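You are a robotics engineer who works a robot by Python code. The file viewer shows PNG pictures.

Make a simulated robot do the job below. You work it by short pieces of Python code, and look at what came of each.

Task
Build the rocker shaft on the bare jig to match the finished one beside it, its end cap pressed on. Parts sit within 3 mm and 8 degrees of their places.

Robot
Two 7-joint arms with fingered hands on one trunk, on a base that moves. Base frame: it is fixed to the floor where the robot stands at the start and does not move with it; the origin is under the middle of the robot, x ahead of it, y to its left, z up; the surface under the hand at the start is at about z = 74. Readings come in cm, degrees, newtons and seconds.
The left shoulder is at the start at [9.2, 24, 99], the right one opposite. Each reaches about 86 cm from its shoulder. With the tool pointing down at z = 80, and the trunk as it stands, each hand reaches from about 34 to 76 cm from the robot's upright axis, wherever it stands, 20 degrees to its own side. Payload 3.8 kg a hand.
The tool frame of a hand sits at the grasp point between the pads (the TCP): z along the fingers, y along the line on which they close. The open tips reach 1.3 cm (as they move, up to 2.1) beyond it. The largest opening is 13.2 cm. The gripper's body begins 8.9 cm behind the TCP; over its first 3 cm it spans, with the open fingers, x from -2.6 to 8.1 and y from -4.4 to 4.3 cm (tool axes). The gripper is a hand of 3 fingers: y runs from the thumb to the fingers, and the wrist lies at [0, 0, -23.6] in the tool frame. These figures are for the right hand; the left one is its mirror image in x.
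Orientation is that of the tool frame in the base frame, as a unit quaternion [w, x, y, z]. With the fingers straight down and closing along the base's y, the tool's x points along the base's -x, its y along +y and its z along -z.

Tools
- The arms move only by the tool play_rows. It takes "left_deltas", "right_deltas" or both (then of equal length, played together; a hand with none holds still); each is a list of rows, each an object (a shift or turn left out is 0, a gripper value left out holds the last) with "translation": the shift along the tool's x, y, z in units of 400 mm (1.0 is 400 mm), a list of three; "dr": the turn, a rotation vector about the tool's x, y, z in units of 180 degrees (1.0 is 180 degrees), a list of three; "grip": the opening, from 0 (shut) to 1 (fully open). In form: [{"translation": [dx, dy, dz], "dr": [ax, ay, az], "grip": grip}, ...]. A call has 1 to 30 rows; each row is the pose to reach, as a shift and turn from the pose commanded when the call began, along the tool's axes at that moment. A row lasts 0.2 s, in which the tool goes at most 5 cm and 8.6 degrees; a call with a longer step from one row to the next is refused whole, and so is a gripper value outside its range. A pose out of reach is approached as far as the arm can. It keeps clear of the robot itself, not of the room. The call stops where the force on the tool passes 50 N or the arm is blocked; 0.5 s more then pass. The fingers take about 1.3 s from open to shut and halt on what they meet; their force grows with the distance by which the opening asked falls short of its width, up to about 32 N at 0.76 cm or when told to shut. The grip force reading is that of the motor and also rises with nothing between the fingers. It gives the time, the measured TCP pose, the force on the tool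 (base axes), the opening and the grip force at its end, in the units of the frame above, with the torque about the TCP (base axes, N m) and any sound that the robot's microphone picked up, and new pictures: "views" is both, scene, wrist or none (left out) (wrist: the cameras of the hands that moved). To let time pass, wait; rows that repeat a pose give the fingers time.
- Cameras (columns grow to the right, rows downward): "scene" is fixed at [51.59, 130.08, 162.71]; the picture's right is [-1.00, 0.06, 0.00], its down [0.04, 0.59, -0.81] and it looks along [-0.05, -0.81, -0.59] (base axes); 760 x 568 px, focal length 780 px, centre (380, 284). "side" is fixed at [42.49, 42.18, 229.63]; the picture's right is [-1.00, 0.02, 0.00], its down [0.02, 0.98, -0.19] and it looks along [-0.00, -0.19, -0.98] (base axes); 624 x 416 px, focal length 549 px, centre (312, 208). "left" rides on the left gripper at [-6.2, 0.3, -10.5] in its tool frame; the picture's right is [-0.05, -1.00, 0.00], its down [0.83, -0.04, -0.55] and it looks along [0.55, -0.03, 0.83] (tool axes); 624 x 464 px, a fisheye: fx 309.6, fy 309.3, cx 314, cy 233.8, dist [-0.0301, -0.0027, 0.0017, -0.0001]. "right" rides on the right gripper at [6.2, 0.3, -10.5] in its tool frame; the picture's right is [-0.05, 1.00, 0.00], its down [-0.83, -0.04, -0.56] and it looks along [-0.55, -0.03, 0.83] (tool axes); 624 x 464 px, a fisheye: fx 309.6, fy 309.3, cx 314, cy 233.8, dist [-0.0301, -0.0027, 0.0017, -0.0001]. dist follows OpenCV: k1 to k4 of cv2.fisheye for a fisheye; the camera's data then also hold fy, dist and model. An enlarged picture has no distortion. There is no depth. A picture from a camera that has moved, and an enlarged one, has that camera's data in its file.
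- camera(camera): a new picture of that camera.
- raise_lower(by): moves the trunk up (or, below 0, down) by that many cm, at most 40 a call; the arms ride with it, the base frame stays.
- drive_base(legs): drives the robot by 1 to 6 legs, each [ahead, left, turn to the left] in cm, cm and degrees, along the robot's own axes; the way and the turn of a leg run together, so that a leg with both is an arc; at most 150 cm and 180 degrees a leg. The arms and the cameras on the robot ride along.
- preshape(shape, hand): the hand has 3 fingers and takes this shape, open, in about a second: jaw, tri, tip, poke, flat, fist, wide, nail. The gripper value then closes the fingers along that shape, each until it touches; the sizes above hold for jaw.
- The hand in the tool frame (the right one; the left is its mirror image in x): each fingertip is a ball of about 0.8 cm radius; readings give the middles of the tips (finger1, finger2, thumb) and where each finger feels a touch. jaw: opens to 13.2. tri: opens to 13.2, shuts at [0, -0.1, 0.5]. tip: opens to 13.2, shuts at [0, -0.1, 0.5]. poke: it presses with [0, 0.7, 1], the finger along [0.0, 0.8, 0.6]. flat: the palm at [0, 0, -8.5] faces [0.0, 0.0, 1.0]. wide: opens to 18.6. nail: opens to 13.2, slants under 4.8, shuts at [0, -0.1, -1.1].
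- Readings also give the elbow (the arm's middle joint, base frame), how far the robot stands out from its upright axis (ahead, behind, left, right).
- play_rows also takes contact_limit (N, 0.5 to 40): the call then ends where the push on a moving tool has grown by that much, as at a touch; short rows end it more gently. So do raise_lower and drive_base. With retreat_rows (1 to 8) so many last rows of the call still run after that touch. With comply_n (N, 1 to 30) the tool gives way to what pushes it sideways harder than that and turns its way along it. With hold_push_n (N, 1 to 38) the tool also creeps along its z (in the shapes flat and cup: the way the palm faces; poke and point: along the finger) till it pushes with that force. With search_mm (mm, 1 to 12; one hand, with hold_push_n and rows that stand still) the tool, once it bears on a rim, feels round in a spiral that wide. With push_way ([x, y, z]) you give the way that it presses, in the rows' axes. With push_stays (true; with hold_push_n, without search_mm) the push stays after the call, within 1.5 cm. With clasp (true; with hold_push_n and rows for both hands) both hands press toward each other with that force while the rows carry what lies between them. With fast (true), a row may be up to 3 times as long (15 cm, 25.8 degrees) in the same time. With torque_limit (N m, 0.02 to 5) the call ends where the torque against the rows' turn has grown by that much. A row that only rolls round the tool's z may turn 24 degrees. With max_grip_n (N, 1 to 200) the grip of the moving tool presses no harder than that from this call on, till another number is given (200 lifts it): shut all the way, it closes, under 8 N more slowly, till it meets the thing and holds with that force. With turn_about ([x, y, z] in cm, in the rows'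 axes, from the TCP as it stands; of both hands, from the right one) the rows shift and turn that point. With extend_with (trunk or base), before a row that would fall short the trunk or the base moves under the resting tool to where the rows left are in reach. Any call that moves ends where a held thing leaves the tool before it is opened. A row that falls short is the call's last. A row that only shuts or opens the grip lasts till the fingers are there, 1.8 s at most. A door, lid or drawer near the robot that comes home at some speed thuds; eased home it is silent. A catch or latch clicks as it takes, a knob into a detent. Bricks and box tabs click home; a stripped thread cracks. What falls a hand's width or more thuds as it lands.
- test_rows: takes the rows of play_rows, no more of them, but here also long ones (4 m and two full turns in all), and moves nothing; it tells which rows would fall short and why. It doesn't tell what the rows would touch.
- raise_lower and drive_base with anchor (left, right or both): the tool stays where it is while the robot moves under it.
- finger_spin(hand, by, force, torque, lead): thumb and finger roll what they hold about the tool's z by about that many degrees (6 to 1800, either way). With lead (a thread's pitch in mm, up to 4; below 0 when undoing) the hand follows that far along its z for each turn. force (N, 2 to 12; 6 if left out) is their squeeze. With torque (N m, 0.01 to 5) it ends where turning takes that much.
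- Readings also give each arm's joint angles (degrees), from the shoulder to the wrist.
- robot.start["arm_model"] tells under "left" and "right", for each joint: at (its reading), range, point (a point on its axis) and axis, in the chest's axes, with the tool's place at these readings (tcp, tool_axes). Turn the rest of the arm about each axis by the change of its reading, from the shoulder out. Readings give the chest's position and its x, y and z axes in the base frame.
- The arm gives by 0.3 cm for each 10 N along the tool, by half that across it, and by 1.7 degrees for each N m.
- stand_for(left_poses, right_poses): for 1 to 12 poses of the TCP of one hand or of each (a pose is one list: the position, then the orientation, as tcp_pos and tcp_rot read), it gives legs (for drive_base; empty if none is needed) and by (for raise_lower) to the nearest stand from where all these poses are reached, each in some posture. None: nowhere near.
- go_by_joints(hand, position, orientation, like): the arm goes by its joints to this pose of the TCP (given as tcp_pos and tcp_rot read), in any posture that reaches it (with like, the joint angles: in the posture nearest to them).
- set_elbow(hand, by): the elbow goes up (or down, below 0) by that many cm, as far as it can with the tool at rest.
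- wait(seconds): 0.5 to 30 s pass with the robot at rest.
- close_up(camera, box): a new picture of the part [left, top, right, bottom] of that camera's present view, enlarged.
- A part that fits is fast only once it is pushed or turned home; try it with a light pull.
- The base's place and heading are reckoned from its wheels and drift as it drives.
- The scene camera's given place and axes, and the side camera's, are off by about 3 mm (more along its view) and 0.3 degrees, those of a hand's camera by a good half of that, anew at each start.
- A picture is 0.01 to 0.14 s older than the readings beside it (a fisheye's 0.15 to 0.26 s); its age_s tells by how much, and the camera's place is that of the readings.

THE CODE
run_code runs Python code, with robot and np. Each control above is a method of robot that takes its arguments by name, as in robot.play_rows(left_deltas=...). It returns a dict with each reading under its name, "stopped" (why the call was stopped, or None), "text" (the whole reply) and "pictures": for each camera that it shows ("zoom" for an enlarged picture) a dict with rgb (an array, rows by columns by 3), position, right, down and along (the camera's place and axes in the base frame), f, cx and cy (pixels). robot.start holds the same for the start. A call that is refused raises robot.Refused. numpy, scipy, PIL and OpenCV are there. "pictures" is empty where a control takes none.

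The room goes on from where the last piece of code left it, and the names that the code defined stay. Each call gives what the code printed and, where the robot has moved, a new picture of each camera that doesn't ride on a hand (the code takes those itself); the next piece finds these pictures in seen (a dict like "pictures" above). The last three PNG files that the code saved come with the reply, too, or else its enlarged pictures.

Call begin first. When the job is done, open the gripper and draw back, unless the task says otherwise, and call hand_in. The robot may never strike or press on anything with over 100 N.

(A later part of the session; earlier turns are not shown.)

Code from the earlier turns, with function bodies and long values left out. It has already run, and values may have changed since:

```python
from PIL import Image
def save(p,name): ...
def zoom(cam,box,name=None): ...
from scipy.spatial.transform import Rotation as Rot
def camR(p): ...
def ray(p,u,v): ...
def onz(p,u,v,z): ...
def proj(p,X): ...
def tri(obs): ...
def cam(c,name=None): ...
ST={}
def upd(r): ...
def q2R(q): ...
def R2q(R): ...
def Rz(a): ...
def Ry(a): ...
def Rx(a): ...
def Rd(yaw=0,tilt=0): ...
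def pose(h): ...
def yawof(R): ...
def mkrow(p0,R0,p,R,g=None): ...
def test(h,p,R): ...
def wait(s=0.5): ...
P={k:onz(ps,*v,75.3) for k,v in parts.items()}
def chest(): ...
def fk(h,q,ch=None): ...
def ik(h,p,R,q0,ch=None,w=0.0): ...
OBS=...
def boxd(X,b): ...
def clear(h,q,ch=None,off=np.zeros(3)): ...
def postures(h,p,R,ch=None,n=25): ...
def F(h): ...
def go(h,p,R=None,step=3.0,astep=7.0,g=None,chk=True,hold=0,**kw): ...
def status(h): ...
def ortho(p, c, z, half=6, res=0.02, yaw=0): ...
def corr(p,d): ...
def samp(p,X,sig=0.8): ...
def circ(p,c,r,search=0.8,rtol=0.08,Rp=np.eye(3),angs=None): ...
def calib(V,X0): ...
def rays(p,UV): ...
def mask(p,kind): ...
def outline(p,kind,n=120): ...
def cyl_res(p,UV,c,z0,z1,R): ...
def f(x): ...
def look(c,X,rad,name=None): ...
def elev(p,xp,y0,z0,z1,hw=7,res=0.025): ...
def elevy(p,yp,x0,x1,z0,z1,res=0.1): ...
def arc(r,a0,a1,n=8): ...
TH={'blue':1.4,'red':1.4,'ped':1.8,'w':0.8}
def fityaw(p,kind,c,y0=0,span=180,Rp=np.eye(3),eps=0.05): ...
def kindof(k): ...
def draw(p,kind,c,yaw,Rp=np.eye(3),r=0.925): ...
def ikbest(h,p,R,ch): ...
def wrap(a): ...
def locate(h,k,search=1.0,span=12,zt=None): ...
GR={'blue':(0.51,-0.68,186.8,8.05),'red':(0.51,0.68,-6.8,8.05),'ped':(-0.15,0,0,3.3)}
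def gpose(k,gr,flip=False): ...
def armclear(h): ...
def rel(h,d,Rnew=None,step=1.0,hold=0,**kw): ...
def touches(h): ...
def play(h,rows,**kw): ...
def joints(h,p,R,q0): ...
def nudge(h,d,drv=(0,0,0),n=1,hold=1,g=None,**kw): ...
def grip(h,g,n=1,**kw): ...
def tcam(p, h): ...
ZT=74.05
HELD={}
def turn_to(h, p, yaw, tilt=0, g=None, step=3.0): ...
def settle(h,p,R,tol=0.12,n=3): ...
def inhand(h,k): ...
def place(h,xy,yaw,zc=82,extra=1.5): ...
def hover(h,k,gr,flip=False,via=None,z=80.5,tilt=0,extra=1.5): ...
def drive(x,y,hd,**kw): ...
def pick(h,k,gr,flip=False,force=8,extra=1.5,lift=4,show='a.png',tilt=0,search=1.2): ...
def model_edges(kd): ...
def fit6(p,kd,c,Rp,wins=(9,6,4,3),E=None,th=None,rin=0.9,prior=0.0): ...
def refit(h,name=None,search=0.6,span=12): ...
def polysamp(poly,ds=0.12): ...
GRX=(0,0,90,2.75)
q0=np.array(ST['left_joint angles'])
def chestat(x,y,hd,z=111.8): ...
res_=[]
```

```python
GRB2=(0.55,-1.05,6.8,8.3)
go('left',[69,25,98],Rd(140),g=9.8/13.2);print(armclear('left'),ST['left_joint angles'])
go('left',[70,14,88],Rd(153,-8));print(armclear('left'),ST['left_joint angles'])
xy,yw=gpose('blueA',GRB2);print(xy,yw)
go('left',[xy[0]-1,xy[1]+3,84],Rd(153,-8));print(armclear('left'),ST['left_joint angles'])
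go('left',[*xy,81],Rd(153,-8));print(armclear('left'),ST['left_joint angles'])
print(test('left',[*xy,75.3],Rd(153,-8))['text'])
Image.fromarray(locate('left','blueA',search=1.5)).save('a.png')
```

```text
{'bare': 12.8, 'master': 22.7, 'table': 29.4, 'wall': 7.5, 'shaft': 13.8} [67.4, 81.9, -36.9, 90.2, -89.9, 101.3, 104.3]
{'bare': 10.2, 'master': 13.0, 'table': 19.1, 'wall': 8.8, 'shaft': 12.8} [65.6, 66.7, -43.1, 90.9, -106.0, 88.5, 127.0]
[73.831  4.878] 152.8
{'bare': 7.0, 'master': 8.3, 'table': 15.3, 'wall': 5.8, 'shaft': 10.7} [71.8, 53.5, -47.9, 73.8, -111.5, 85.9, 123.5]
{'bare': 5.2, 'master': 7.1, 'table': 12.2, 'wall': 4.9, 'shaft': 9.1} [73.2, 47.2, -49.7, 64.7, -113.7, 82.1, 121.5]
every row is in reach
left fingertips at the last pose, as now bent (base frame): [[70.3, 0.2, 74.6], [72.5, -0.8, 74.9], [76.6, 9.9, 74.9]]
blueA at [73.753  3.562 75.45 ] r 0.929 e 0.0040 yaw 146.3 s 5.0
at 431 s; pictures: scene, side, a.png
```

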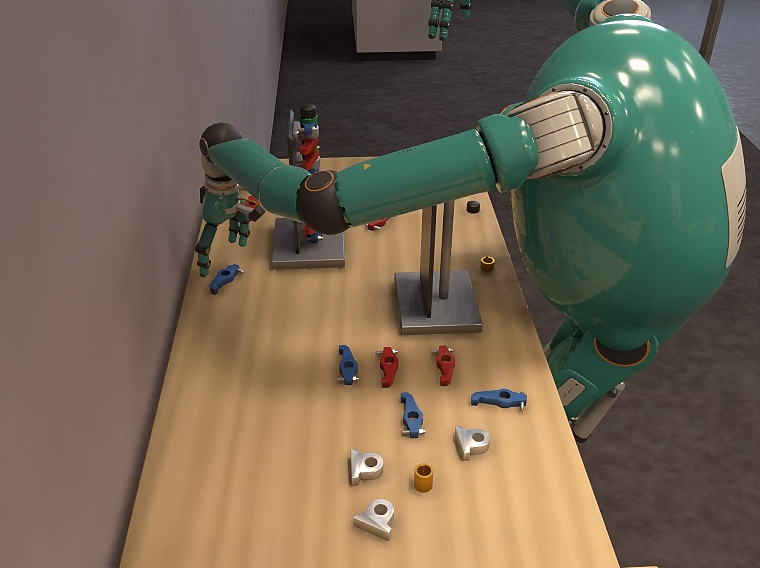

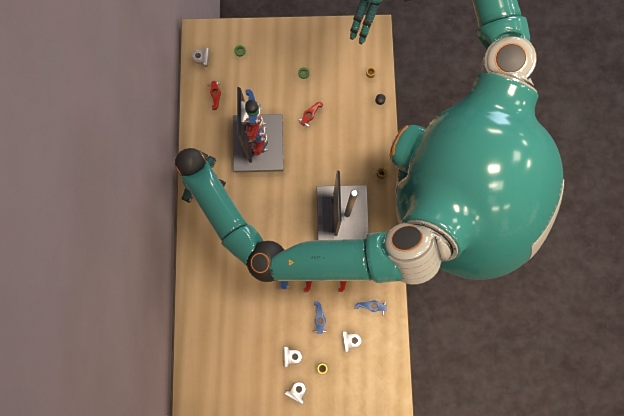

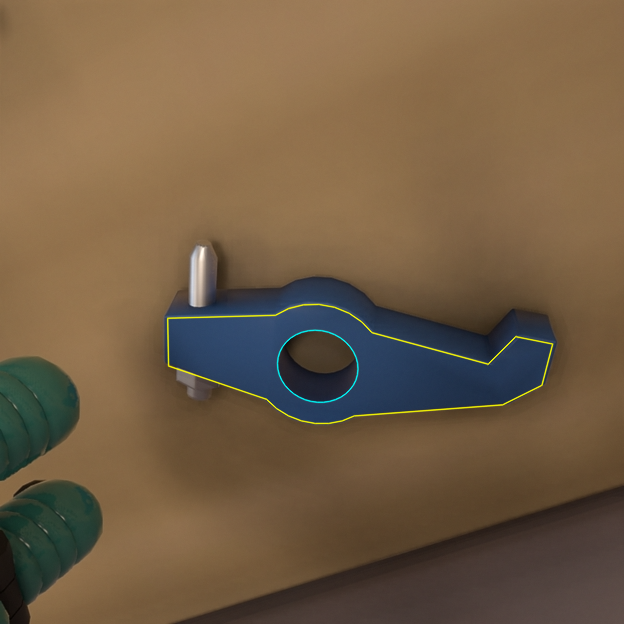

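```python
upd(robot.set_elbow(hand='left',by=3));print(armclear('left'),ST['left_joint angles'])
pick('left','blueA',GRB2,tilt=-7);status('left');print(armclear('left'))
```

```text
{'bare': 6.5, 'master': 7.1, 'table': 12.2, 'wall': 4.8, 'shaft': 9.9} [79.2, 50.7, -64.0, 64.7, -103.7, 75.2, 123.8]
blueA at [73.761  3.571 75.45 ] r 0.927 e 0.0025 yaw 146.1 s 4.9
blueA at [73.788  3.616 75.45 ] r 0.936 e 0.0029 yaw 146.0 s 4.6
STOPPED stopped in row 14 (left hand): the force on the tool changed by as much as was asked; the  [73.97  4.73 75.49] [-0.2 -0.1  0.5]
grip w 7.73 f 7.9 [[-1.11, 3.82, 0.74], [0.76, 4.27, 0.51], [0.08, -4.52, 0.42]]
STOPPED stopped in row 4 (left hand): the held thing left the tool; the commanded pose is now the  [73.9   4.59 77.39] [0.9 0.5 0.8]
in hand [1.024 1.872 0.567] up in part frame [ 3.701 -1.675] yaw rel -9.9 e 1.13
left [73.89  4.61 77.4 ] yaw 153.10 z [ 0.115 -0.058 -0.992] F [ 0.43 -0.35 -0.36] w 2.05 gf 0.2 q [77.6, 46.7, -64.9, 58.8, -104.7, 72.4, 121.1]
{'bare': 5.1, 'master': 7.0, 'table': 8.6, 'wall': 4.7, 'shaft': 8.9}
at 442 s; pictures: scene, side, a.png
```

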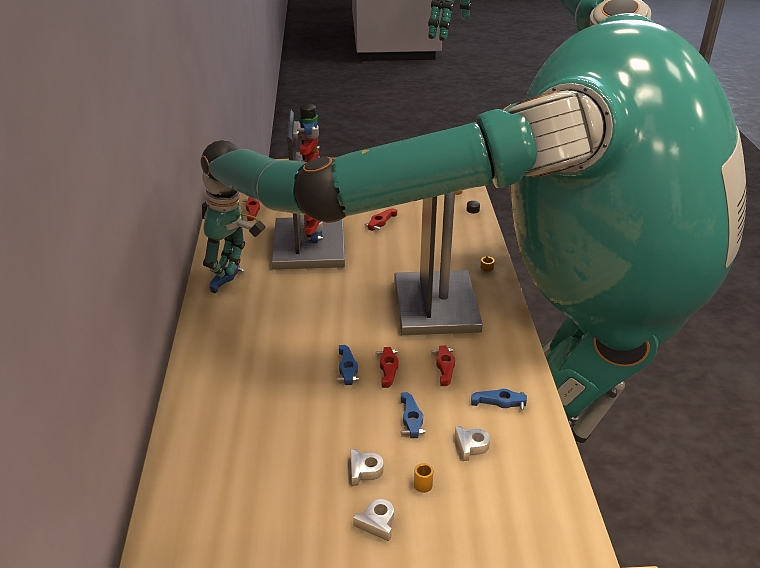

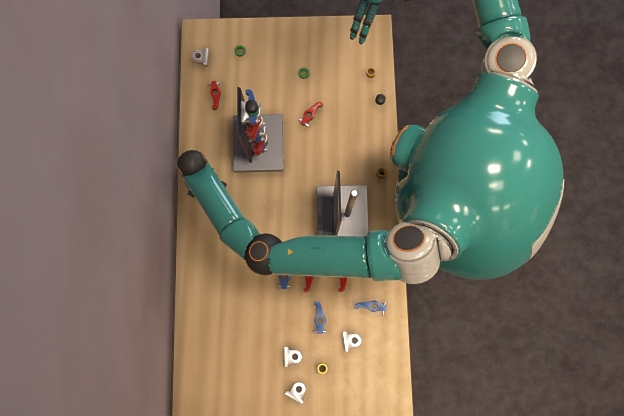

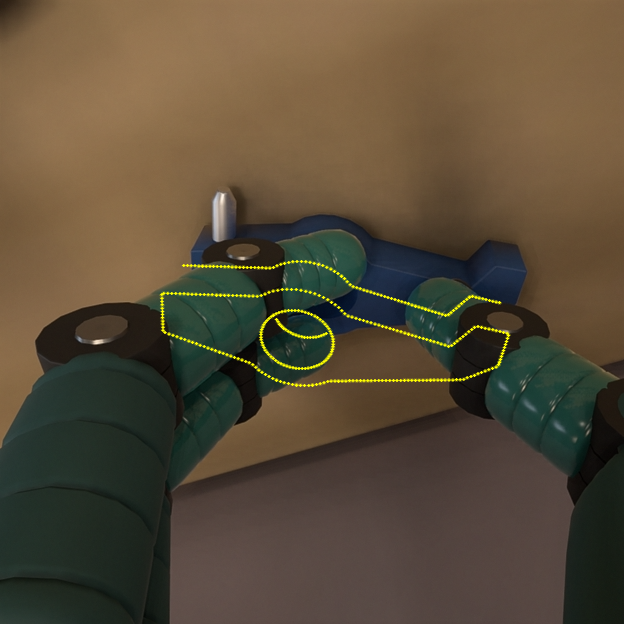

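```python
HELD.pop('left')
nudge('left',[0,0,4],n=3);grip('left',4.6/13.2,2)
Image.fromarray(locate('left','blueA',search=1.2,span=20)).save('b.png')
go('left',[69,18,87],Rd(140));turn_to('left',[68,20,87],10);turn_to('left',[69,18,87],-124);print(armclear('left'),ST['left_joint angles'])
xy,yw=gpose('blueA',GRX);print(xy,yw)
go('left',[xy[0]-1,xy[1]+3,84],Rd(yw));print(armclear('left'),ST['left_joint angles'])
go('left',[*xy,81],Rd(yw));print(armclear('left'),ST['left_joint angles'])
print(test('left',[*xy,75.3],Rd(yw))['text'])
Image.fromarray(locate('left','blueA',search=1.5)).save('a.png')
```

```text
blueA at [73.672  3.255 75.45 ] r 0.924 e 0.0025 yaw 146.2 s 5.2
{'bare': 11.6, 'master': 15.7, 'table': 18.6, 'wall': 7.6, 'shaft': 13.3} [75.8, 73.9, -62.3, 87.8, -91.7, 83.4, -153.2]
[73.672  3.255] 236.19999999999726
{'bare': 7.1, 'master': 8.7, 'table': 15.6, 'wall': 3.7, 'shaft': 9.9} [84.2, 50.6, -65.5, 59.8, -96.1, 84.3, -157.7]
{'bare': 4.9, 'master': 6.8, 'table': 12.4, 'wall': 2.9, 'shaft': 7.8} [85.0, 42.0, -66.9, 47.1, -97.6, 81.1, -161.9]
every row is in reach
left fingertips at the last pose, as now bent (base frame): [[75.5, 0.5, 74.7], [76.8, 2.5, 74.7], [70.9, 5.0, 74.8]]
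blueA at [73.851  3.225 75.45 ] r 0.936 e 0.0029 yaw 145.8 s 5.3
at 458 s; pictures: scene, side, b.png, a.png
```

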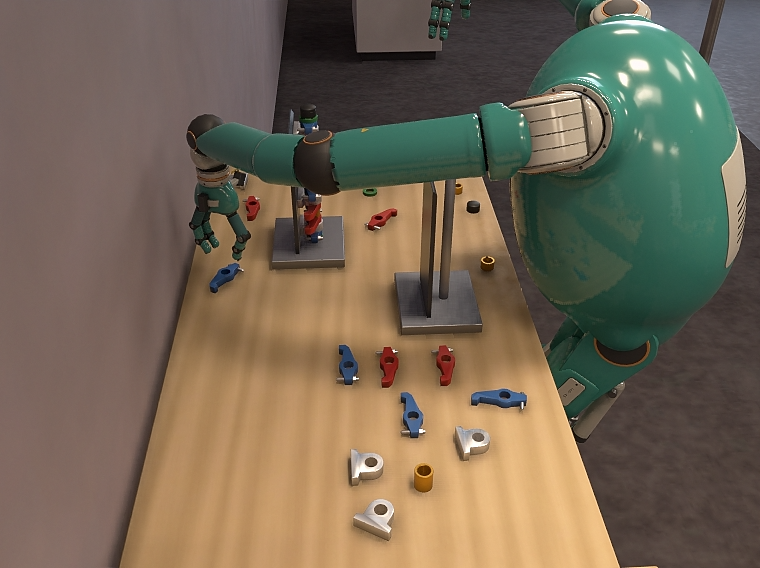

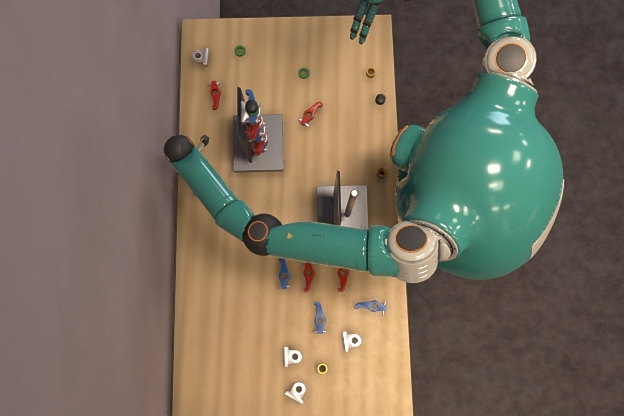

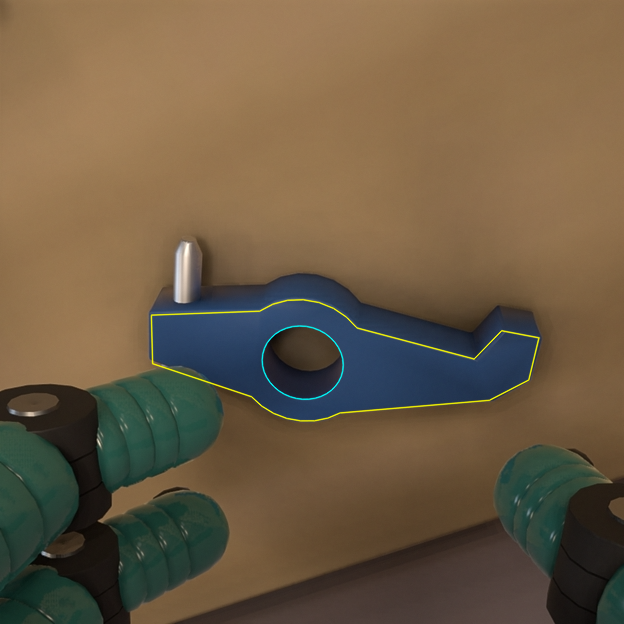

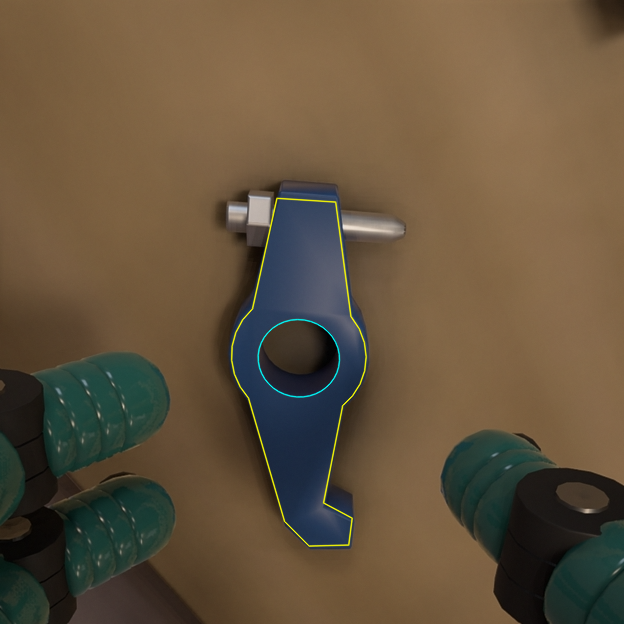

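```python
def pick(h,k,gr,flip=False,force=8,extra=1.5,lift=4,show='a.png',tilt=0,search=1.2,lean=np.eye(3)):
    locate(h,k,search=search);xy,yw=gpose(k,gr,flip);R=lean@Rd(yw,tilt)
    go(h,[*xy,77.9],R,hold=1,g=(gr[3]+extra)/13.2);locate(h,k,search=0.4,span=4);xy,yw=gpose(k,gr,flip);R=lean@Rd(yw,tilt)
    xy=xy-R[:2,2]*0.45
    settle(h,[*xy,77.7],R)
    r=nudge(h,[0,0,-3.0],n=15,hold=0,contact_limit=3.0)
    z=pose(h)[0][2]
    if z>75.8+1.2*abs(np.sin(np.radians(tilt))): raise Exception('touched too high')
    nudge(h,[0,0,0.1]);inhand(h,k);grip(h,0,3,max_grip_n=force);wait(.6)
    print('grip w',ST[h+'_grip_width'],'f',ST[h+'_grasp_force'],ST.get(h+'_touch'))
    if abs(ST[h+'_grip_width']-gr[3])>0.9: raise Exception('odd width')
    r=nudge(h,[0,0,lift],n=int(lift/0.8))
    if r['stopped']: raise Exception('lost')
    refit(h,show,search=0.8,span=15)
lean=Rot.from_rotvec(np.radians(3)*np.array([-0.45,-0.89,0])).as_matrix();print((lean@Rd(236))[:,2])
q,e=ik('left',np.array([73.8,3.2,75.4]),lean@Rd(236),np.array(ST['left_joint angles']));print(q,e,clear('left',q))
pick('left','blueA',GRX,lean=lean,extra=1.8);print(armclear('left'))
nudge('left',[-4,12,6],n=6);go('left',[63,35,85]);
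print(test('left',[49,43.5,75.4],Rd(90))['text'])
```

```text
[ 0.047 -0.024 -0.999]
[  80.85    39.06   -67.983   44.442 -100.143   73.239 -162.425] 3.011500301582321e-05 {'bare': 3.2, 'master': 6.2, 'table': 6.8, 'wall': 3.8, 'shaft': 6.7}
blueA at [73.857  3.218 75.45 ] r 0.938 e 0.0024 yaw 145.9 s 5.3
blueA at [73.832  3.225 75.45 ] r 0.926 e 0.0047 yaw 145.9 s 6.3
STOPPED stopped in row 14 (left hand): the force on the tool changed by as much as was asked; the  [73.85  3.1  75.54] [ 0.4 -0.9  0.1]
grip w 2.57 f 8.1 [[-0.78, 1.49, 0.46], [0.77, 1.55, 0.53], [0.12, -1.43, 0.44]]
in hand [0.059 0.129 0.021] up in part frame [2.752 1.575] yaw rel -89.2 e 0.27
{'bare': 4.8, 'master': 6.5, 'table': 11.2, 'wall': 3.6, 'shaft': 7.9}
left hand would fall short: row 1 (row 1: joint 7 at its end (1 is at the shoulder); short by 17.6 cm and 136.0 degrees; another posture of the arm reaches the last pose; with extend_with the robot looks for a place from which the rows are in reach)
left fingertips at the last pose, as now bent (base frame): [[46.9, 44.6, 75.0], [46.9, 42.2, 75.0], [51.0, 43.4, 75.1]]
at 472 s; pictures: scene, side, a.png
```

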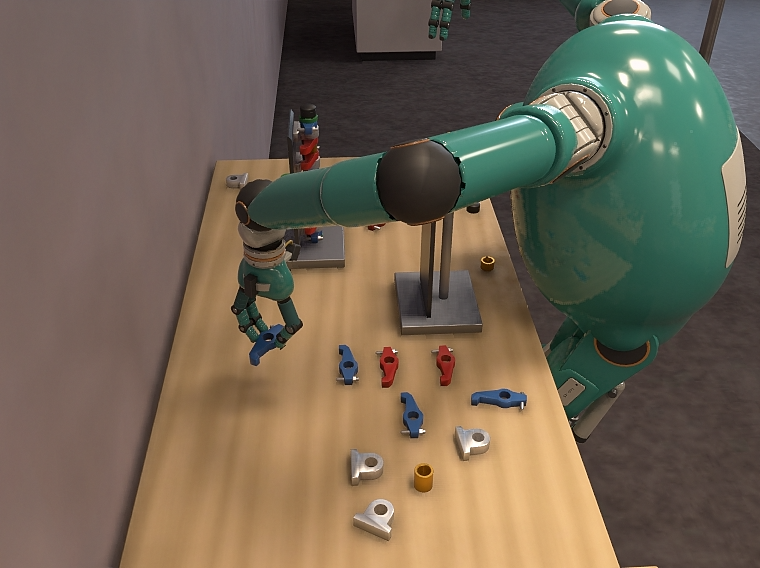

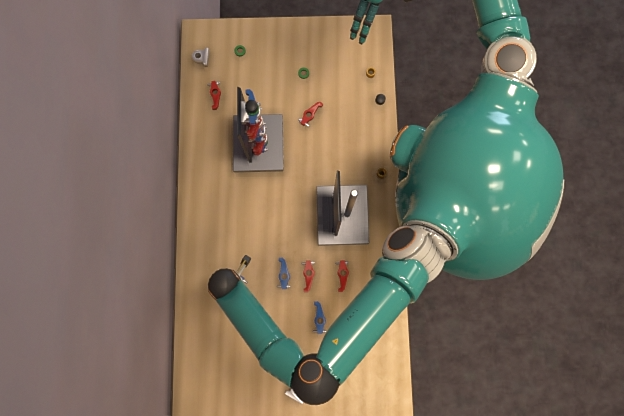

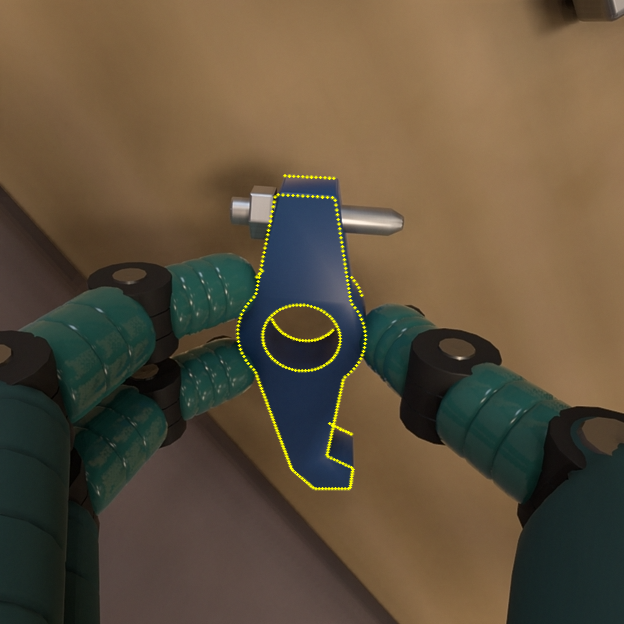

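```python
turn_to('left',[63,33,88],-40)
go('right',[30,-30,116])
r=drive(3.5,10,-5,contact_limit=10)
status('left');status('right')
turn_to('left',[54,44,85],90)
place('left',[49.5,43.5],0,extra=1.0);Image.fromarray(locate('left','blueA',search=1.0)).save('b.png');status('left')
go('left',[52,46,92]);turn_to('left',[50,42,114],90)
```

```text
None [3.7, 10.08, -4.8] [4.44, 9.84, 115.36] [-44.8, 3.4]
left [46.8  53.33 88.24] yaw -14.93 z [ 0.001  0.004 -1.   ] F [ 0.3  0.9 -0.2] w 2.57 gf 8.4 q [58.4, 101.7, -57.7, 107.4, -82.7, 70.7, -77.4]
right [ 43.54 -17.57 116.05] yaw -4.36 z [ 0.006  0.01  -1.   ] F [-0.3 -0.1 -0.2] w 13.19 gf 0.0 q [109.2, 75.8, -54.1, 103.3, 113.7, -112.9, -30.3]
STOPPED stopped in row 7 (left hand): the force on the tool changed by as much as was asked; the c [49.61 43.46 75.71] [-0.4 -0.4 -0.2]
placed blueA [49.479 43.403 75.697] -0.12175566517851388
blueA at [49.393 43.392 75.45 ] r 0.923 e 0.0024 yaw -0.2 s 7.0
left [49.57 43.74 80.59] yaw 89.16 z [-0.047 -0.024 -0.999] F [ 0.22 -0.57  0.22] w 3.83 gf 0.1 q [60.7, 81.6, -59.5, 103.3, -93.5, 74.7, 39.9]
at 495 s; pictures: scene, side, b.png
```

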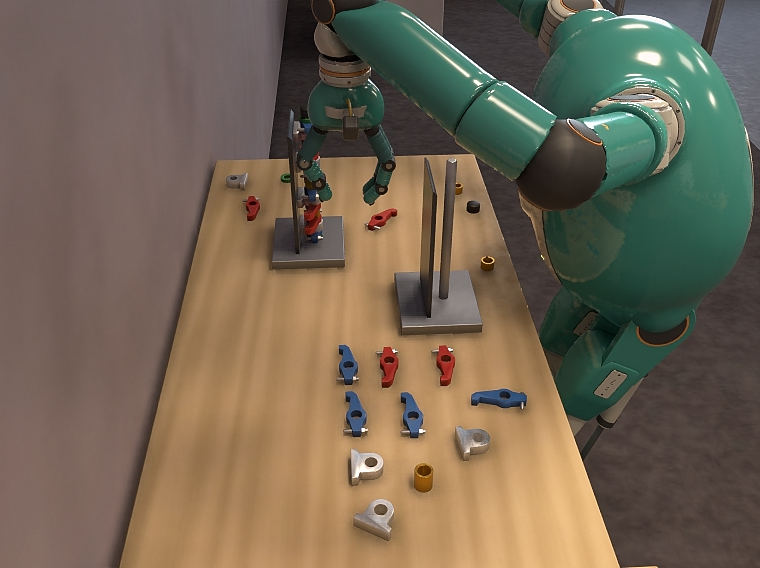

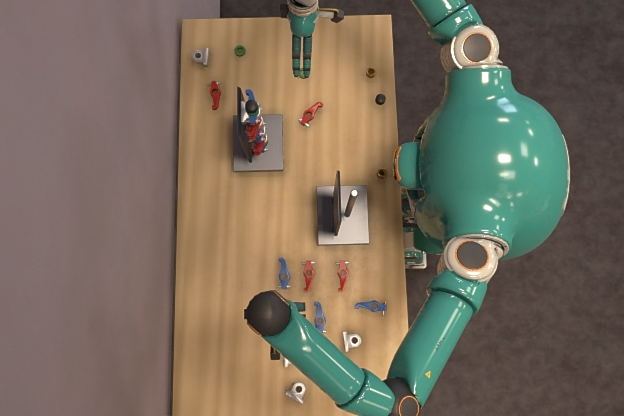

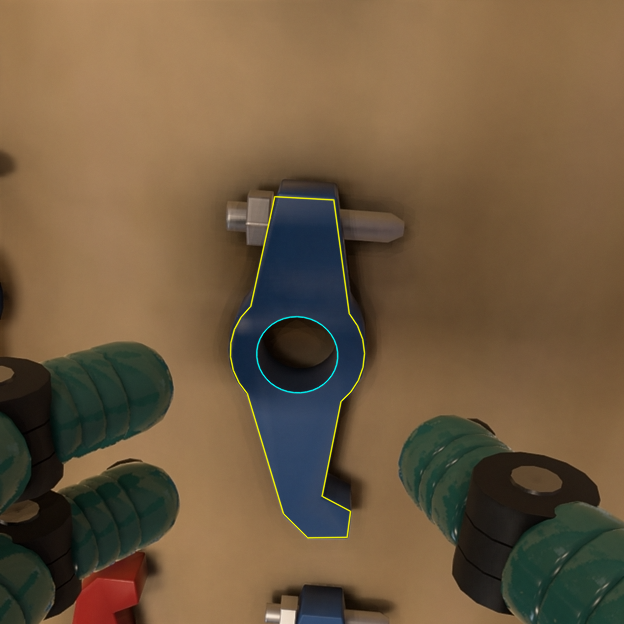

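```python
go('right',[42,-30,116])
r=drive(3.7,10,16,contact_limit=10);print(armclear('left'),armclear('right'))
r=drive(4,-10,16,contact_limit=10);print(armclear('left'),armclear('right'))
r=upd(robot.raise_lower(by=-2.5))
r=drive(6.5,-10,16,contact_limit=10);print(armclear('left'),armclear('right'))
status('left');status('right')
```

```text
None [3.21, 9.98, 16.1] [4.2, 10.12, 115.76] [-45.2, 2.9]
{'bare': 31.7, 'master': 57.0, 'table': 38.2, 'wall': 41.0, 'shaft': 30.1} {'bare': 24.8, 'master': 16.4, 'table': 36.1, 'wall': 23.0, 'shaft': 25.5}
None [4.67, -10.12, 16.1] [4.97, -9.61, 115.7] [-45.2, 2.9]
{'bare': 22.1, 'master': 41.2, 'table': 37.9, 'wall': 40.2, 'shaft': 24.2} {'bare': 39.3, 'master': 24.4, 'table': 36.1, 'wall': 22.2, 'shaft': 42.0}
None [5.82, -9.85, 16.5] [8.05, -9.18, 113.08] [-42.8, 5.4]
{'bare': 20.2, 'master': 39.6, 'table': 34.1, 'wall': 38.5, 'shaft': 20.2} {'bare': 36.7, 'master': 22.7, 'table': 33.0, 'wall': 20.6, 'shaft': 39.9}
left [ 37.86  36.68 111.65] yaw 110.94 z [ 0.001  0.004 -1.   ] F [-1.8 -0.4 -0.2] w 3.83 gf 0.0 q [98.8, 89.0, -45.5, 100.0, -72.1, 115.1, 45.9]
right [ 56.12 -33.54 113.49] yaw 16.33 z [ 0.009  0.009 -1.   ] F [0.4 0.  0.2] w 13.19 gf 0.0 q [102.9, 94.1, -48.5, 102.0, 112.2, -114.8, -49.9]
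at 506 s; pictures: scene, side
```

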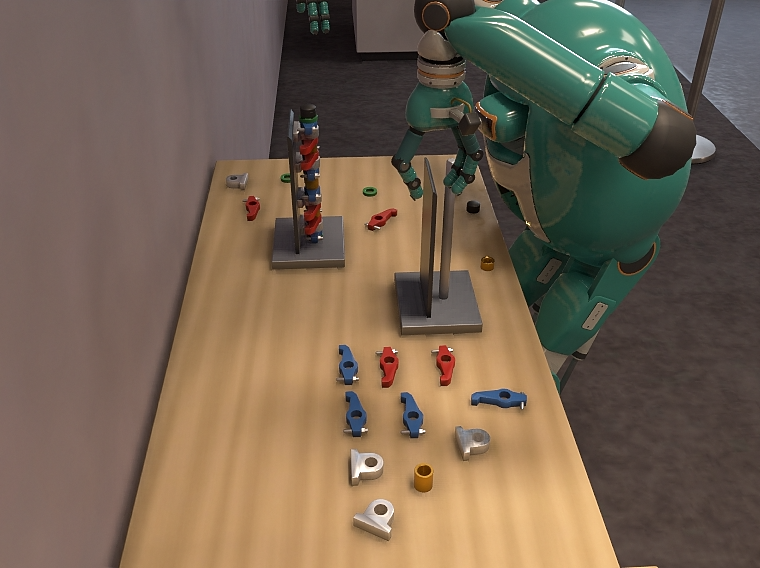

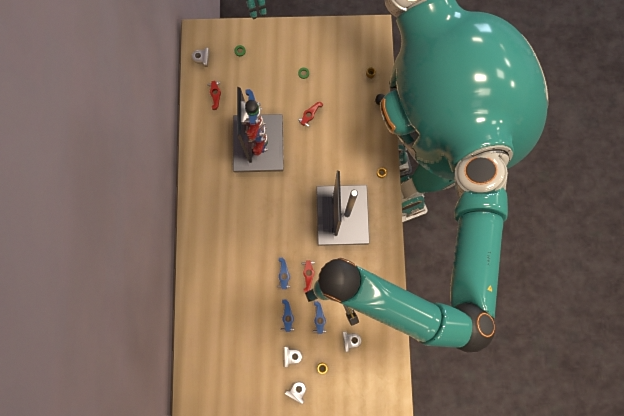

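```python
P['redA']=np.array([70.6,-23.8,75.45]);P['pedA']=np.array([75.8,-35.3,75.85]);P['wA']=np.array([63.5,-37.2,74.85])
go('right',[62,-34,95],Rd(2))
hover('right','redA',GR['red'],via=[67,-30,87]);status('right')
pick('right','redA',GR['red'],search=1.6);print(armclear('right'))
go('right',[66,-30,83]);go('right',[48,-28,83]);print(armclear('right'),ST['right_joint angles'])
print(test('right',[44,-16,83],Rd(-7))['text'],test('right',[44.5,-3.5,75.4],Rd(-7))['text'])
q,e=ik('right',np.array([44.5,-3.5,75.4]),Rd(-7),np.array(ST['right_joint angles']));print(q,e,clear('right',q))
```

```text
{'bare': 36.8, 'master': 9.2, 'table': 17.4, 'wall': 5.4, 'shaft': 40.1}
{'bare': 36.8, 'master': 8.5, 'table': 11.8, 'wall': 5.5, 'shaft': 40.1}
right [ 70.97 -23.18  80.41] yaw 1.49 z [-0.     0.002 -1.   ] F [ 0.5 -0.4 -0.3] w 9.3 gf 0.0 q [82.4, 59.6, -65.3, 72.2, 84.1, -81.7, -45.1]
redA at [ 70.523 -23.635  75.45 ] r 0.940 e 0.0024 yaw 9.5 s 5.0
redA at [ 70.574 -23.581  75.45 ] r 0.930 e 0.0034 yaw 9.1 s 5.6
STOPPED stopped in row 14 (right hand): the force on the tool changed by as much as was asked; the [ 70.94 -22.78  75.39] [-0.1 -1.1  1.4]
grip w 7.53 f 7.3 [[0.66, 4.3, 0.41], [-0.46, 4.28, 0.4], [0.06, -4.42, 0.42]]
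in hand [ 0.66  -0.923 -0.12 ] up in part frame [ 1.321 -0.046] yaw rel 7.5 e 0.30
{'bare': 36.8, 'master': 7.9, 'table': 10.9, 'wall': 5.6, 'shaft': 40.1}
{'bare': 32.6, 'master': 10.2, 'table': 14.5, 'wall': 28.4, 'shaft': 38.4} [69.4, 89.0, -62.6, 133.1, 82.0, -76.1, -12.9]
every row is in reach
right fingertips at the last pose, as now bent (base frame): [[43.4, -11.2, 82.6], [45.7, -12.0, 82.6], [43.4, -21.0, 82.6]] every row is in reach
right fingertips at the last pose, as now bent (base frame): [[43.9, 1.3, 75.0], [46.2, 0.5, 75.0], [43.9, -8.5, 75.1]]
[ 79.436  38.99  -72.773 110.714  66.739 -87.646  20.722] 0.00021203117550710533 {'bare': 8.5, 'master': 2.7, 'table': 6.8, 'wall': 26.1, 'shaft': 14.6}
at 525 s; pictures: scene, side, a.png
```

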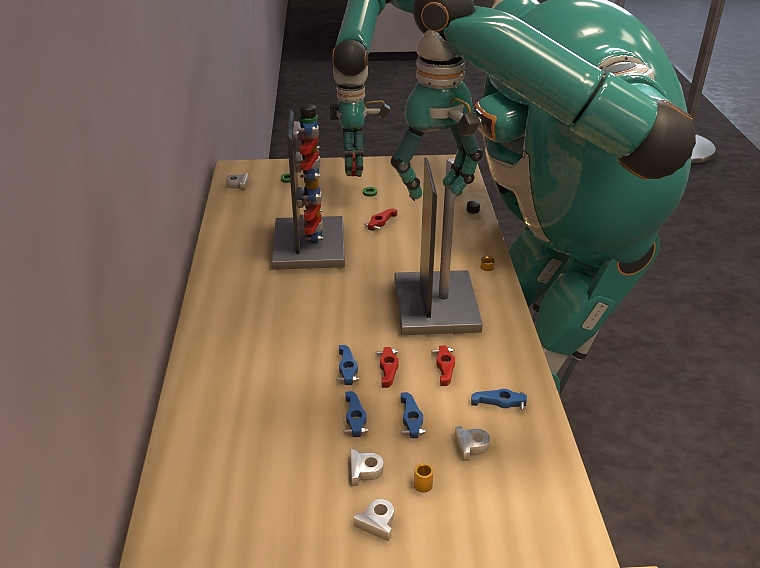

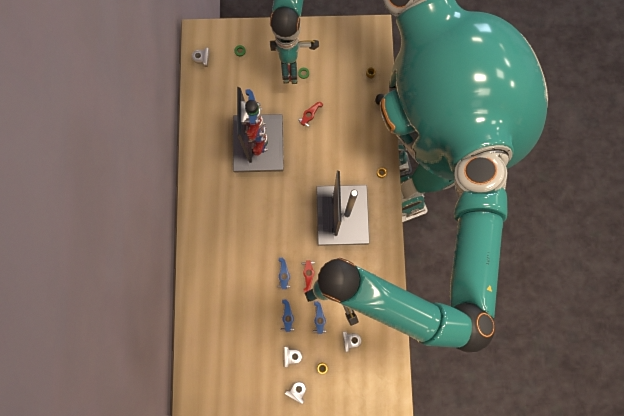

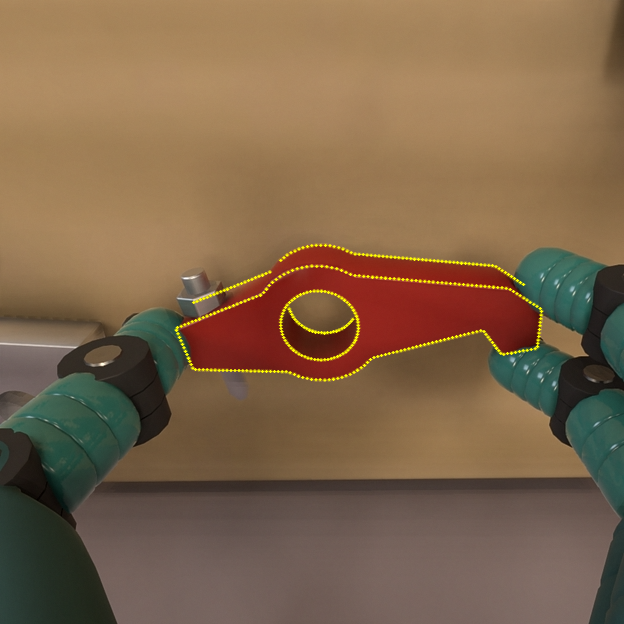

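```python
q,e=ik('right',np.array([39.5,-4.5,75.4]),Rd(-7),np.array(ST['right_joint angles']));print(q,e,clear('right',q))
go('right',[43,-20,83]);print(armclear('right'));go('right',[40,-10,83]);print(armclear('right'))
place('right',[39,-5],0);print(armclear('right'));Image.fromarray(locate('right','redA')).save('b.png');status('right')
go('right',[41,-14,85]);go('right',[48,-28,85]);go('right',[66,-35,85],g=4.8/13.2)
hover('right','pedA',GR['ped'],flip=True,tilt=6);status('right')
pick('right','pedA',GR['ped'],flip=True,tilt=6,search=1.6);print(armclear('right'))
```

```text
[ 82.425  39.272 -79.691 119.456  66.116 -85.391  31.673] 0.0008532130675036525 {'bare': 7.5, 'master': 5.4, 'table': 6.8, 'wall': 25.6, 'shaft': 13.4}
{'bare': 23.5, 'master': 7.5, 'table': 14.4, 'wall': 29.7, 'shaft': 29.2}
{'bare': 13.4, 'master': 6.8, 'table': 14.2, 'wall': 25.4, 'shaft': 18.9}
STOPPED stopped in row 7 (right hand): the force on the tool changed by as much as was asked; the  [39.8  -4.21 75.45] [ 0.2 -0.7  2. ]
placed redA [39.026 -5.038 75.584] -0.08838395752574707
{'bare': 7.6, 'master': 4.8, 'table': 11.8, 'wall': 25.3, 'shaft': 13.4}
redA at [39.25  -5.049 75.45 ] r 0.933 e 0.0031 yaw 1.7 s 6.1
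right [39.87 -4.19 80.59] yaw -7.56 z [-0.018 -0.003 -1.   ] F [-0.1   0.45  0.  ] w 9.53 gf 0.0 q [83.0, 40.0, -70.6, 121.9, 72.4, -92.8, 31.3]
{'bare': 36.8, 'master': 19.6, 'table': 16.5, 'wall': 2.3, 'shaft': 40.0}
{'bare': 36.8, 'master': 19.4, 'table': 11.6, 'wall': 2.5, 'shaft': 40.1}
right [ 76.04 -35.41  80.36] yaw -4.25 z [ 0.116 -0.008 -0.993] F [0.6 0.  0.1] w 4.81 gf 0.1 q [76.1, 67.9, -59.8, 65.1, 82.4, -75.4, -55.2]
pedA at [ 75.842 -34.976  75.85 ] r 0.939 e 0.0021 yaw 175.4 s 7.2
pedA at [ 75.828 -35.061  75.85 ] r 0.931 e 0.0020 yaw 176.4 s 7.3
STOPPED stopped in row 13 (right hand): the force on the tool changed by as much as was asked; the [ 75.95 -34.91  75.57] [-0.1  0.8  0.8]
grip w 2.97 f 6.9 [[1.16, 1.76, 0.46], [-0.66, 1.52, 0.38], [0.19, -1.83, 0.4]]
in hand [ 0.537 -0.207 -0.218] up in part frame [-2.638  0.131] yaw rel -177.2 e 0.26
{'bare': 36.8, 'master': 19.1, 'table': 10.9, 'wall': 2.4, 'shaft': 40.1}
at 552 s; pictures: scene, side, b.png, a.png
```

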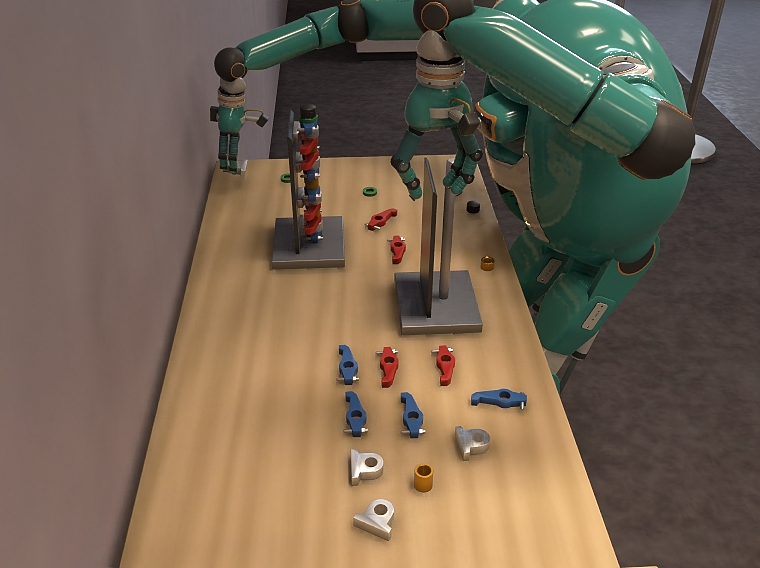

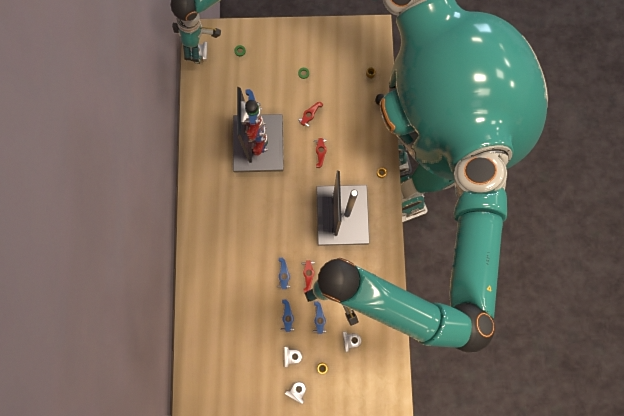

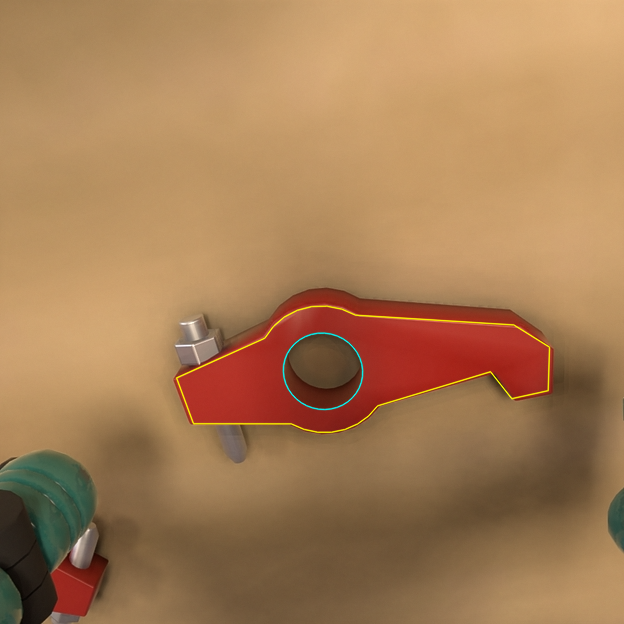

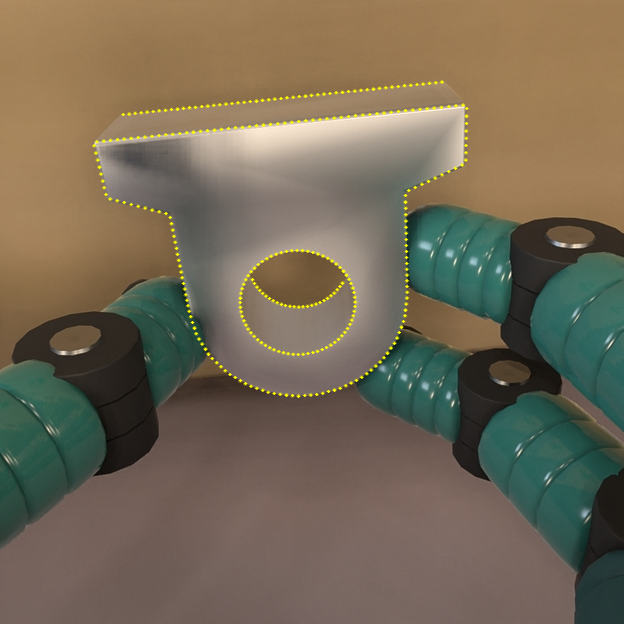

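```python
go('right',[60,-30,83],Rd(-40));place('right',[48.5,-23.5],90);Image.fromarray(locate('right','pedA')).save('b.png');status('right');print(armclear('right'))
go('right',[56,-32,85],Rd(-40));go('right',[63.5,-37,81],Rd(0))
upd(robot.preshape(shape='nail',hand='right'));grip('right',4.6/13.2,3);print(ST['right_fingertips'],ST['right_grip_width'])
wait(.5);z=look('right',P['wA'],3,'a.png')
def ring_edges(ro,ri,th,rtop=None):
    a=np.linspace(0,2*np.pi,100,endpoint=False);N=np.c_[np.cos(a),np.sin(a),0*a]
    return [(N*ro,N,3),(N*ro-[0,0,th],N,1),(N*(rtop or ri),N,0),(N*ri-[0,0,th],N,2)]
for r0 in (1.04,1.66):
    print(circ(z,P['wA'],r0,search=1.0,rtol=0.04))
Image.fromarray(ortho(z,P['wA'],74.85,2.5,0.008)).save('c.png')
```

```text
STOPPED stopped in row 8 (right hand): the force on the tool changed by as much as was asked; the  [ 48.7  -24.09  75.66] [-0.2 -0.5  1.3]
placed pedA [ 48.518 -23.555  75.905] 89.97817380651662
pedA at [ 48.89  -23.472  75.85 ] r 0.935 e 0.0018 yaw 90.3 s 12.6
right [ 48.84 -24.07  80.73] yaw -92.19 z [ 0.005  0.041 -0.999] F [-0.2  -0.17  0.13] w 4.73 gf 0.1 q [65.2, 80.1, -58.4, 129.8, 77.0, -78.0, 84.5]
{'bare': 29.8, 'master': 7.2, 'table': 12.0, 'wall': 27.8, 'shaft': 35.8}
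[[1.23, 3.12, -1.16], [-1.12, 3.1, -1.08], [0.06, -3.26, -1.19]] 4.42
(array([ 63.286, -37.029,  74.85 ]), np.float64(1.0351330688131295), 0.001963131475060508)
(array([ 63.272, -37.029,  74.85 ]), np.float64(1.6884701974718932), 0.002107450340967248)
at 570 s; pictures: scene, side, b.png, a.png, c.png
```

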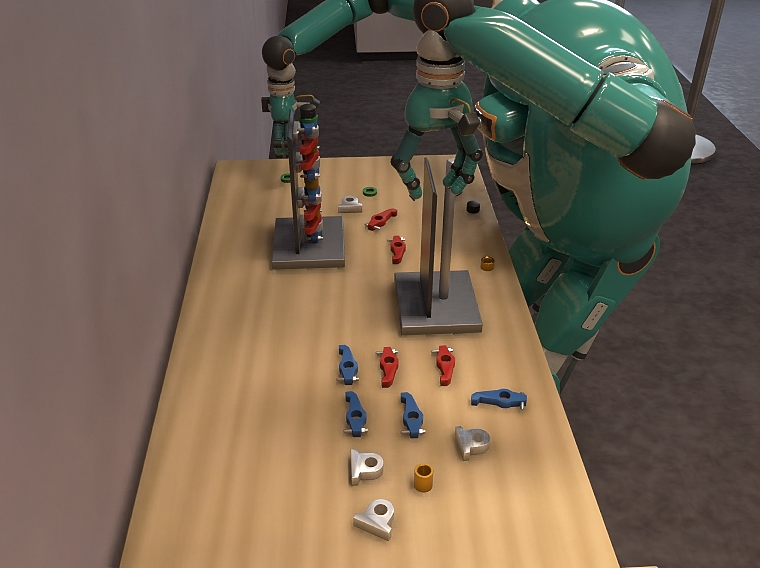

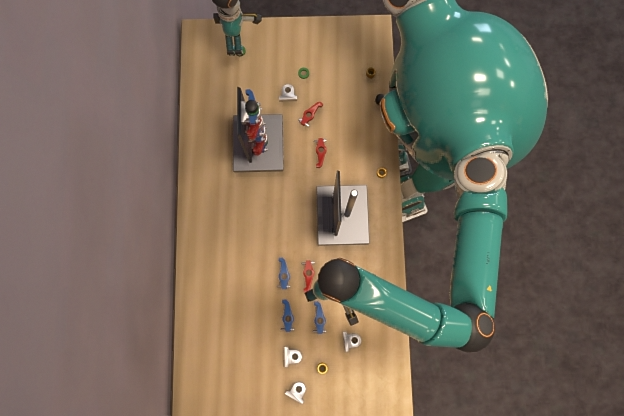

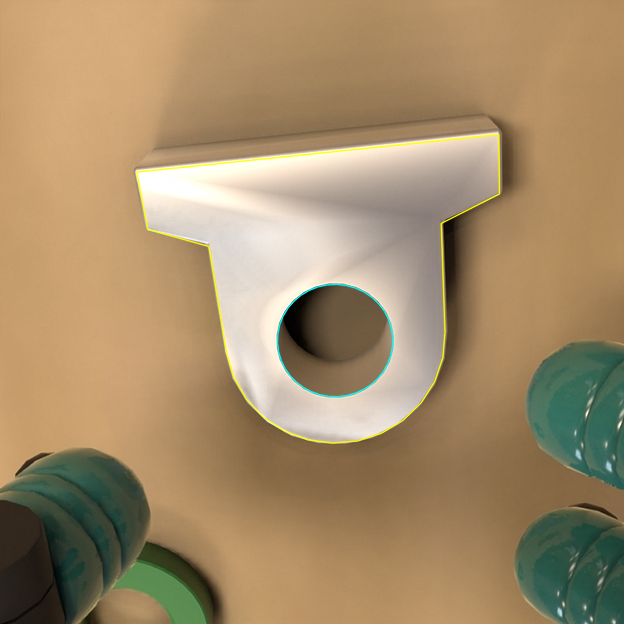

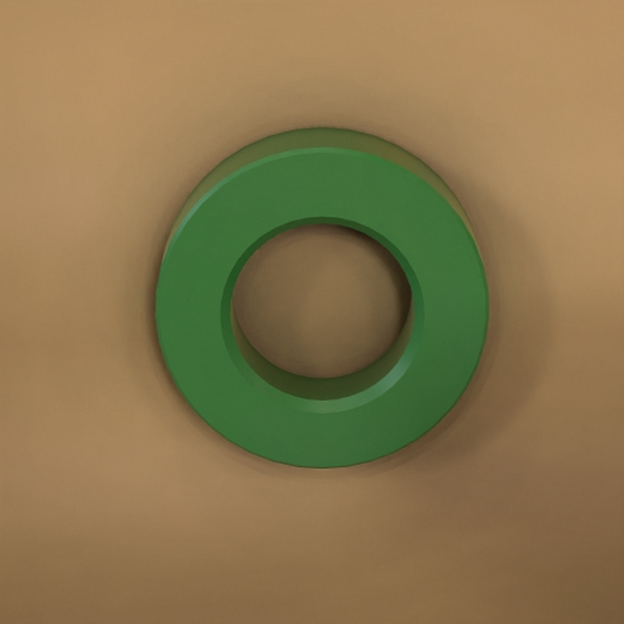

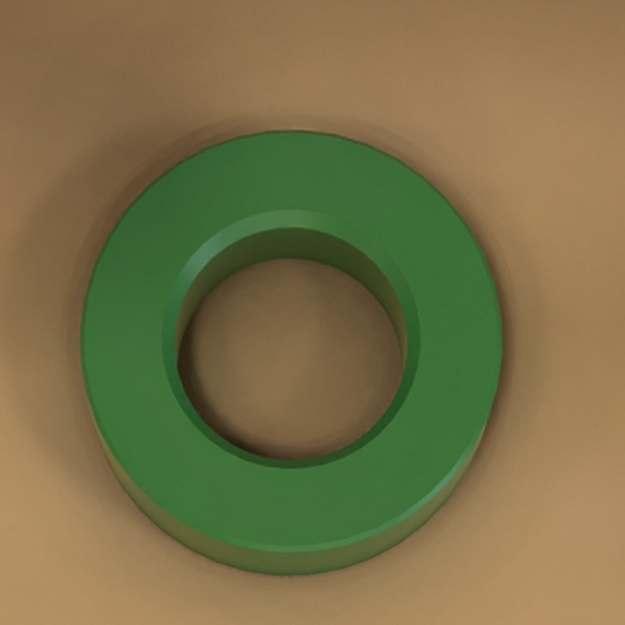

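```python
def ring_edges(kd):
    a=np.linspace(0,2*np.pi,90,endpoint=False);N=np.c_[np.cos(a),np.sin(a),0*a];Z=lambda z:np.array([0,0,z])
    th=TH[kd]
    if kd=='w': ro=1.70
    else: ro=RO_SP
    return [(N*1.035,N,0),(N*0.925-Z(.11),N,0),(N*ro-Z(.04),N,3),(N*ro-Z(th-.04),N,1),(N*(ro-.04),N,1),(N*0.925-Z(th-.11),N,2)]
def kindof(k): return 'blue' if k.startswith('blue') else 'red' if k.startswith('red') else 'ped' if k.startswith('ped') else 'w' if k.startswith('w') else k
def locring(h,k,search=1.0):
    kd=kindof(k);wait(.5);c0=np.array([P[k][0],P[k][1],ZT+TH[kd]]);z=look(h,c0,3.0)
    c,r_,e=circ(z,c0,1.035,search=search,rtol=0.0);print(k,'at',c,'r %.3f e %.4f'%(r_,e))
    if e>0.008 or abs(r_-1.035)>0.04: Image.fromarray(draw(z,kd,c,0,r=r_)).save('bad.png');raise Exception('poor fit')
    P[k]=c;return z
def refring(h,name=None,search=0.6):
    k,c_,Rp=HELD[h];kd=kindof(k);wait(.5);t,R=pose(h);c=t+R@c_;z=look(h,c,3.0)
    c,r_,e=circ(z,c,1.035,search=search,rtol=0.0,Rp=R@Rp)
    c,Rw,e,im=fit6(z,kd,c,R@Rp,E=ring_edges(kd),wins=(8,5,4,3))
    HELD[h]=(k,R.T@(c-t),R.T@Rw);print('in hand',HELD[h][1],'axis in tool frame (deg)',np.degrees(HELD[h][2][:2,2]),'e %.2f'%e)
    if name: Image.fromarray(im).save(name)
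h='right';k='wA';P[k]=np.array([63.28,-37.03,74.85])
R=Rd(0)
go(h,[P[k][0],P[k][1]-0.1,76.2],R,hold=1);locring(h,k,0.4)
settle(h,[P[k][0],P[k][1]-0.1,75.6],R)
nudge(h,[0,0,-2.4],n=12,hold=0,contact_limit=3.0);status(h);print(ST['right_fingertips'])
cam(h,'b.png')
inhand(h,k)
r=grip(h,0,4,max_grip_n=5,hold_push_n=3);wait(.5);status(h);print(ST['right_fingertips'],ST.get('right_touch'))
nudge(h,[0,0,4],n=5);status(h);print(ST['right_fingertips'],ST.get('right_touch'))
refring(h,'a.png')
```

```text
wA at [ 63.415 -36.985  74.85 ] r 1.048 e 0.0018
STOPPED stopped in row 12 (right hand): the force on the tool changed by as much as was asked; the [ 63.59 -36.94  73.72] [-0.8  0.5  1.2]
right [ 63.59 -36.94  73.72] yaw 0.11 z [ 0.002  0.002 -1.   ] F [-0.8  0.5  1.2] w 4.42 gf 0.1 q [61.1, 78.8, -60.5, 90.3, 83.7, -68.6, -47.3]
[[1.23, 3.12, -1.16], [-1.12, 3.1, -1.08], [0.06, -3.26, -1.19]]
right [ 63.5  -37.15  73.6 ] yaw 0.11 z [ 0.002  0.002 -1.   ] F [-0.38  0.27  3.39] w 2.6 gf 4.7 q [61.1, 78.6, -60.5, 90.1, 83.7, -68.6, -47.3]
[[1.16, 2.07, -1.12], [-1.16, 1.87, -1.05], [0.05, -2.38, -1.15]] [[0.98, 1.61, -0.8], [-0.72, 1.35, -0.73], [0.15, -1.82, -1.1]]
right [ 63.39 -37.07  77.61] yaw 0.11 z [ 0.002  0.002 -1.   ] F [ 0.   0.1 -0.7] w 2.56 gf 4.8 q [63.0, 82.0, -58.4, 93.5, 86.0, -72.4, -46.7]
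[[1.16, 2.07, -1.12], [-1.16, 1.87, -1.05], [0.05, -2.38, -1.15]] [[0.91, 1.49, -0.98], [-0.66, 1.42, -0.7], [0.12, -1.77, -0.98]]
in hand [ 0.062 -0.112 -1.042] axis in tool frame (deg) [ 1.164 -0.411] e 0.50
at 581 s; pictures: scene, side, b.png, a.png
```

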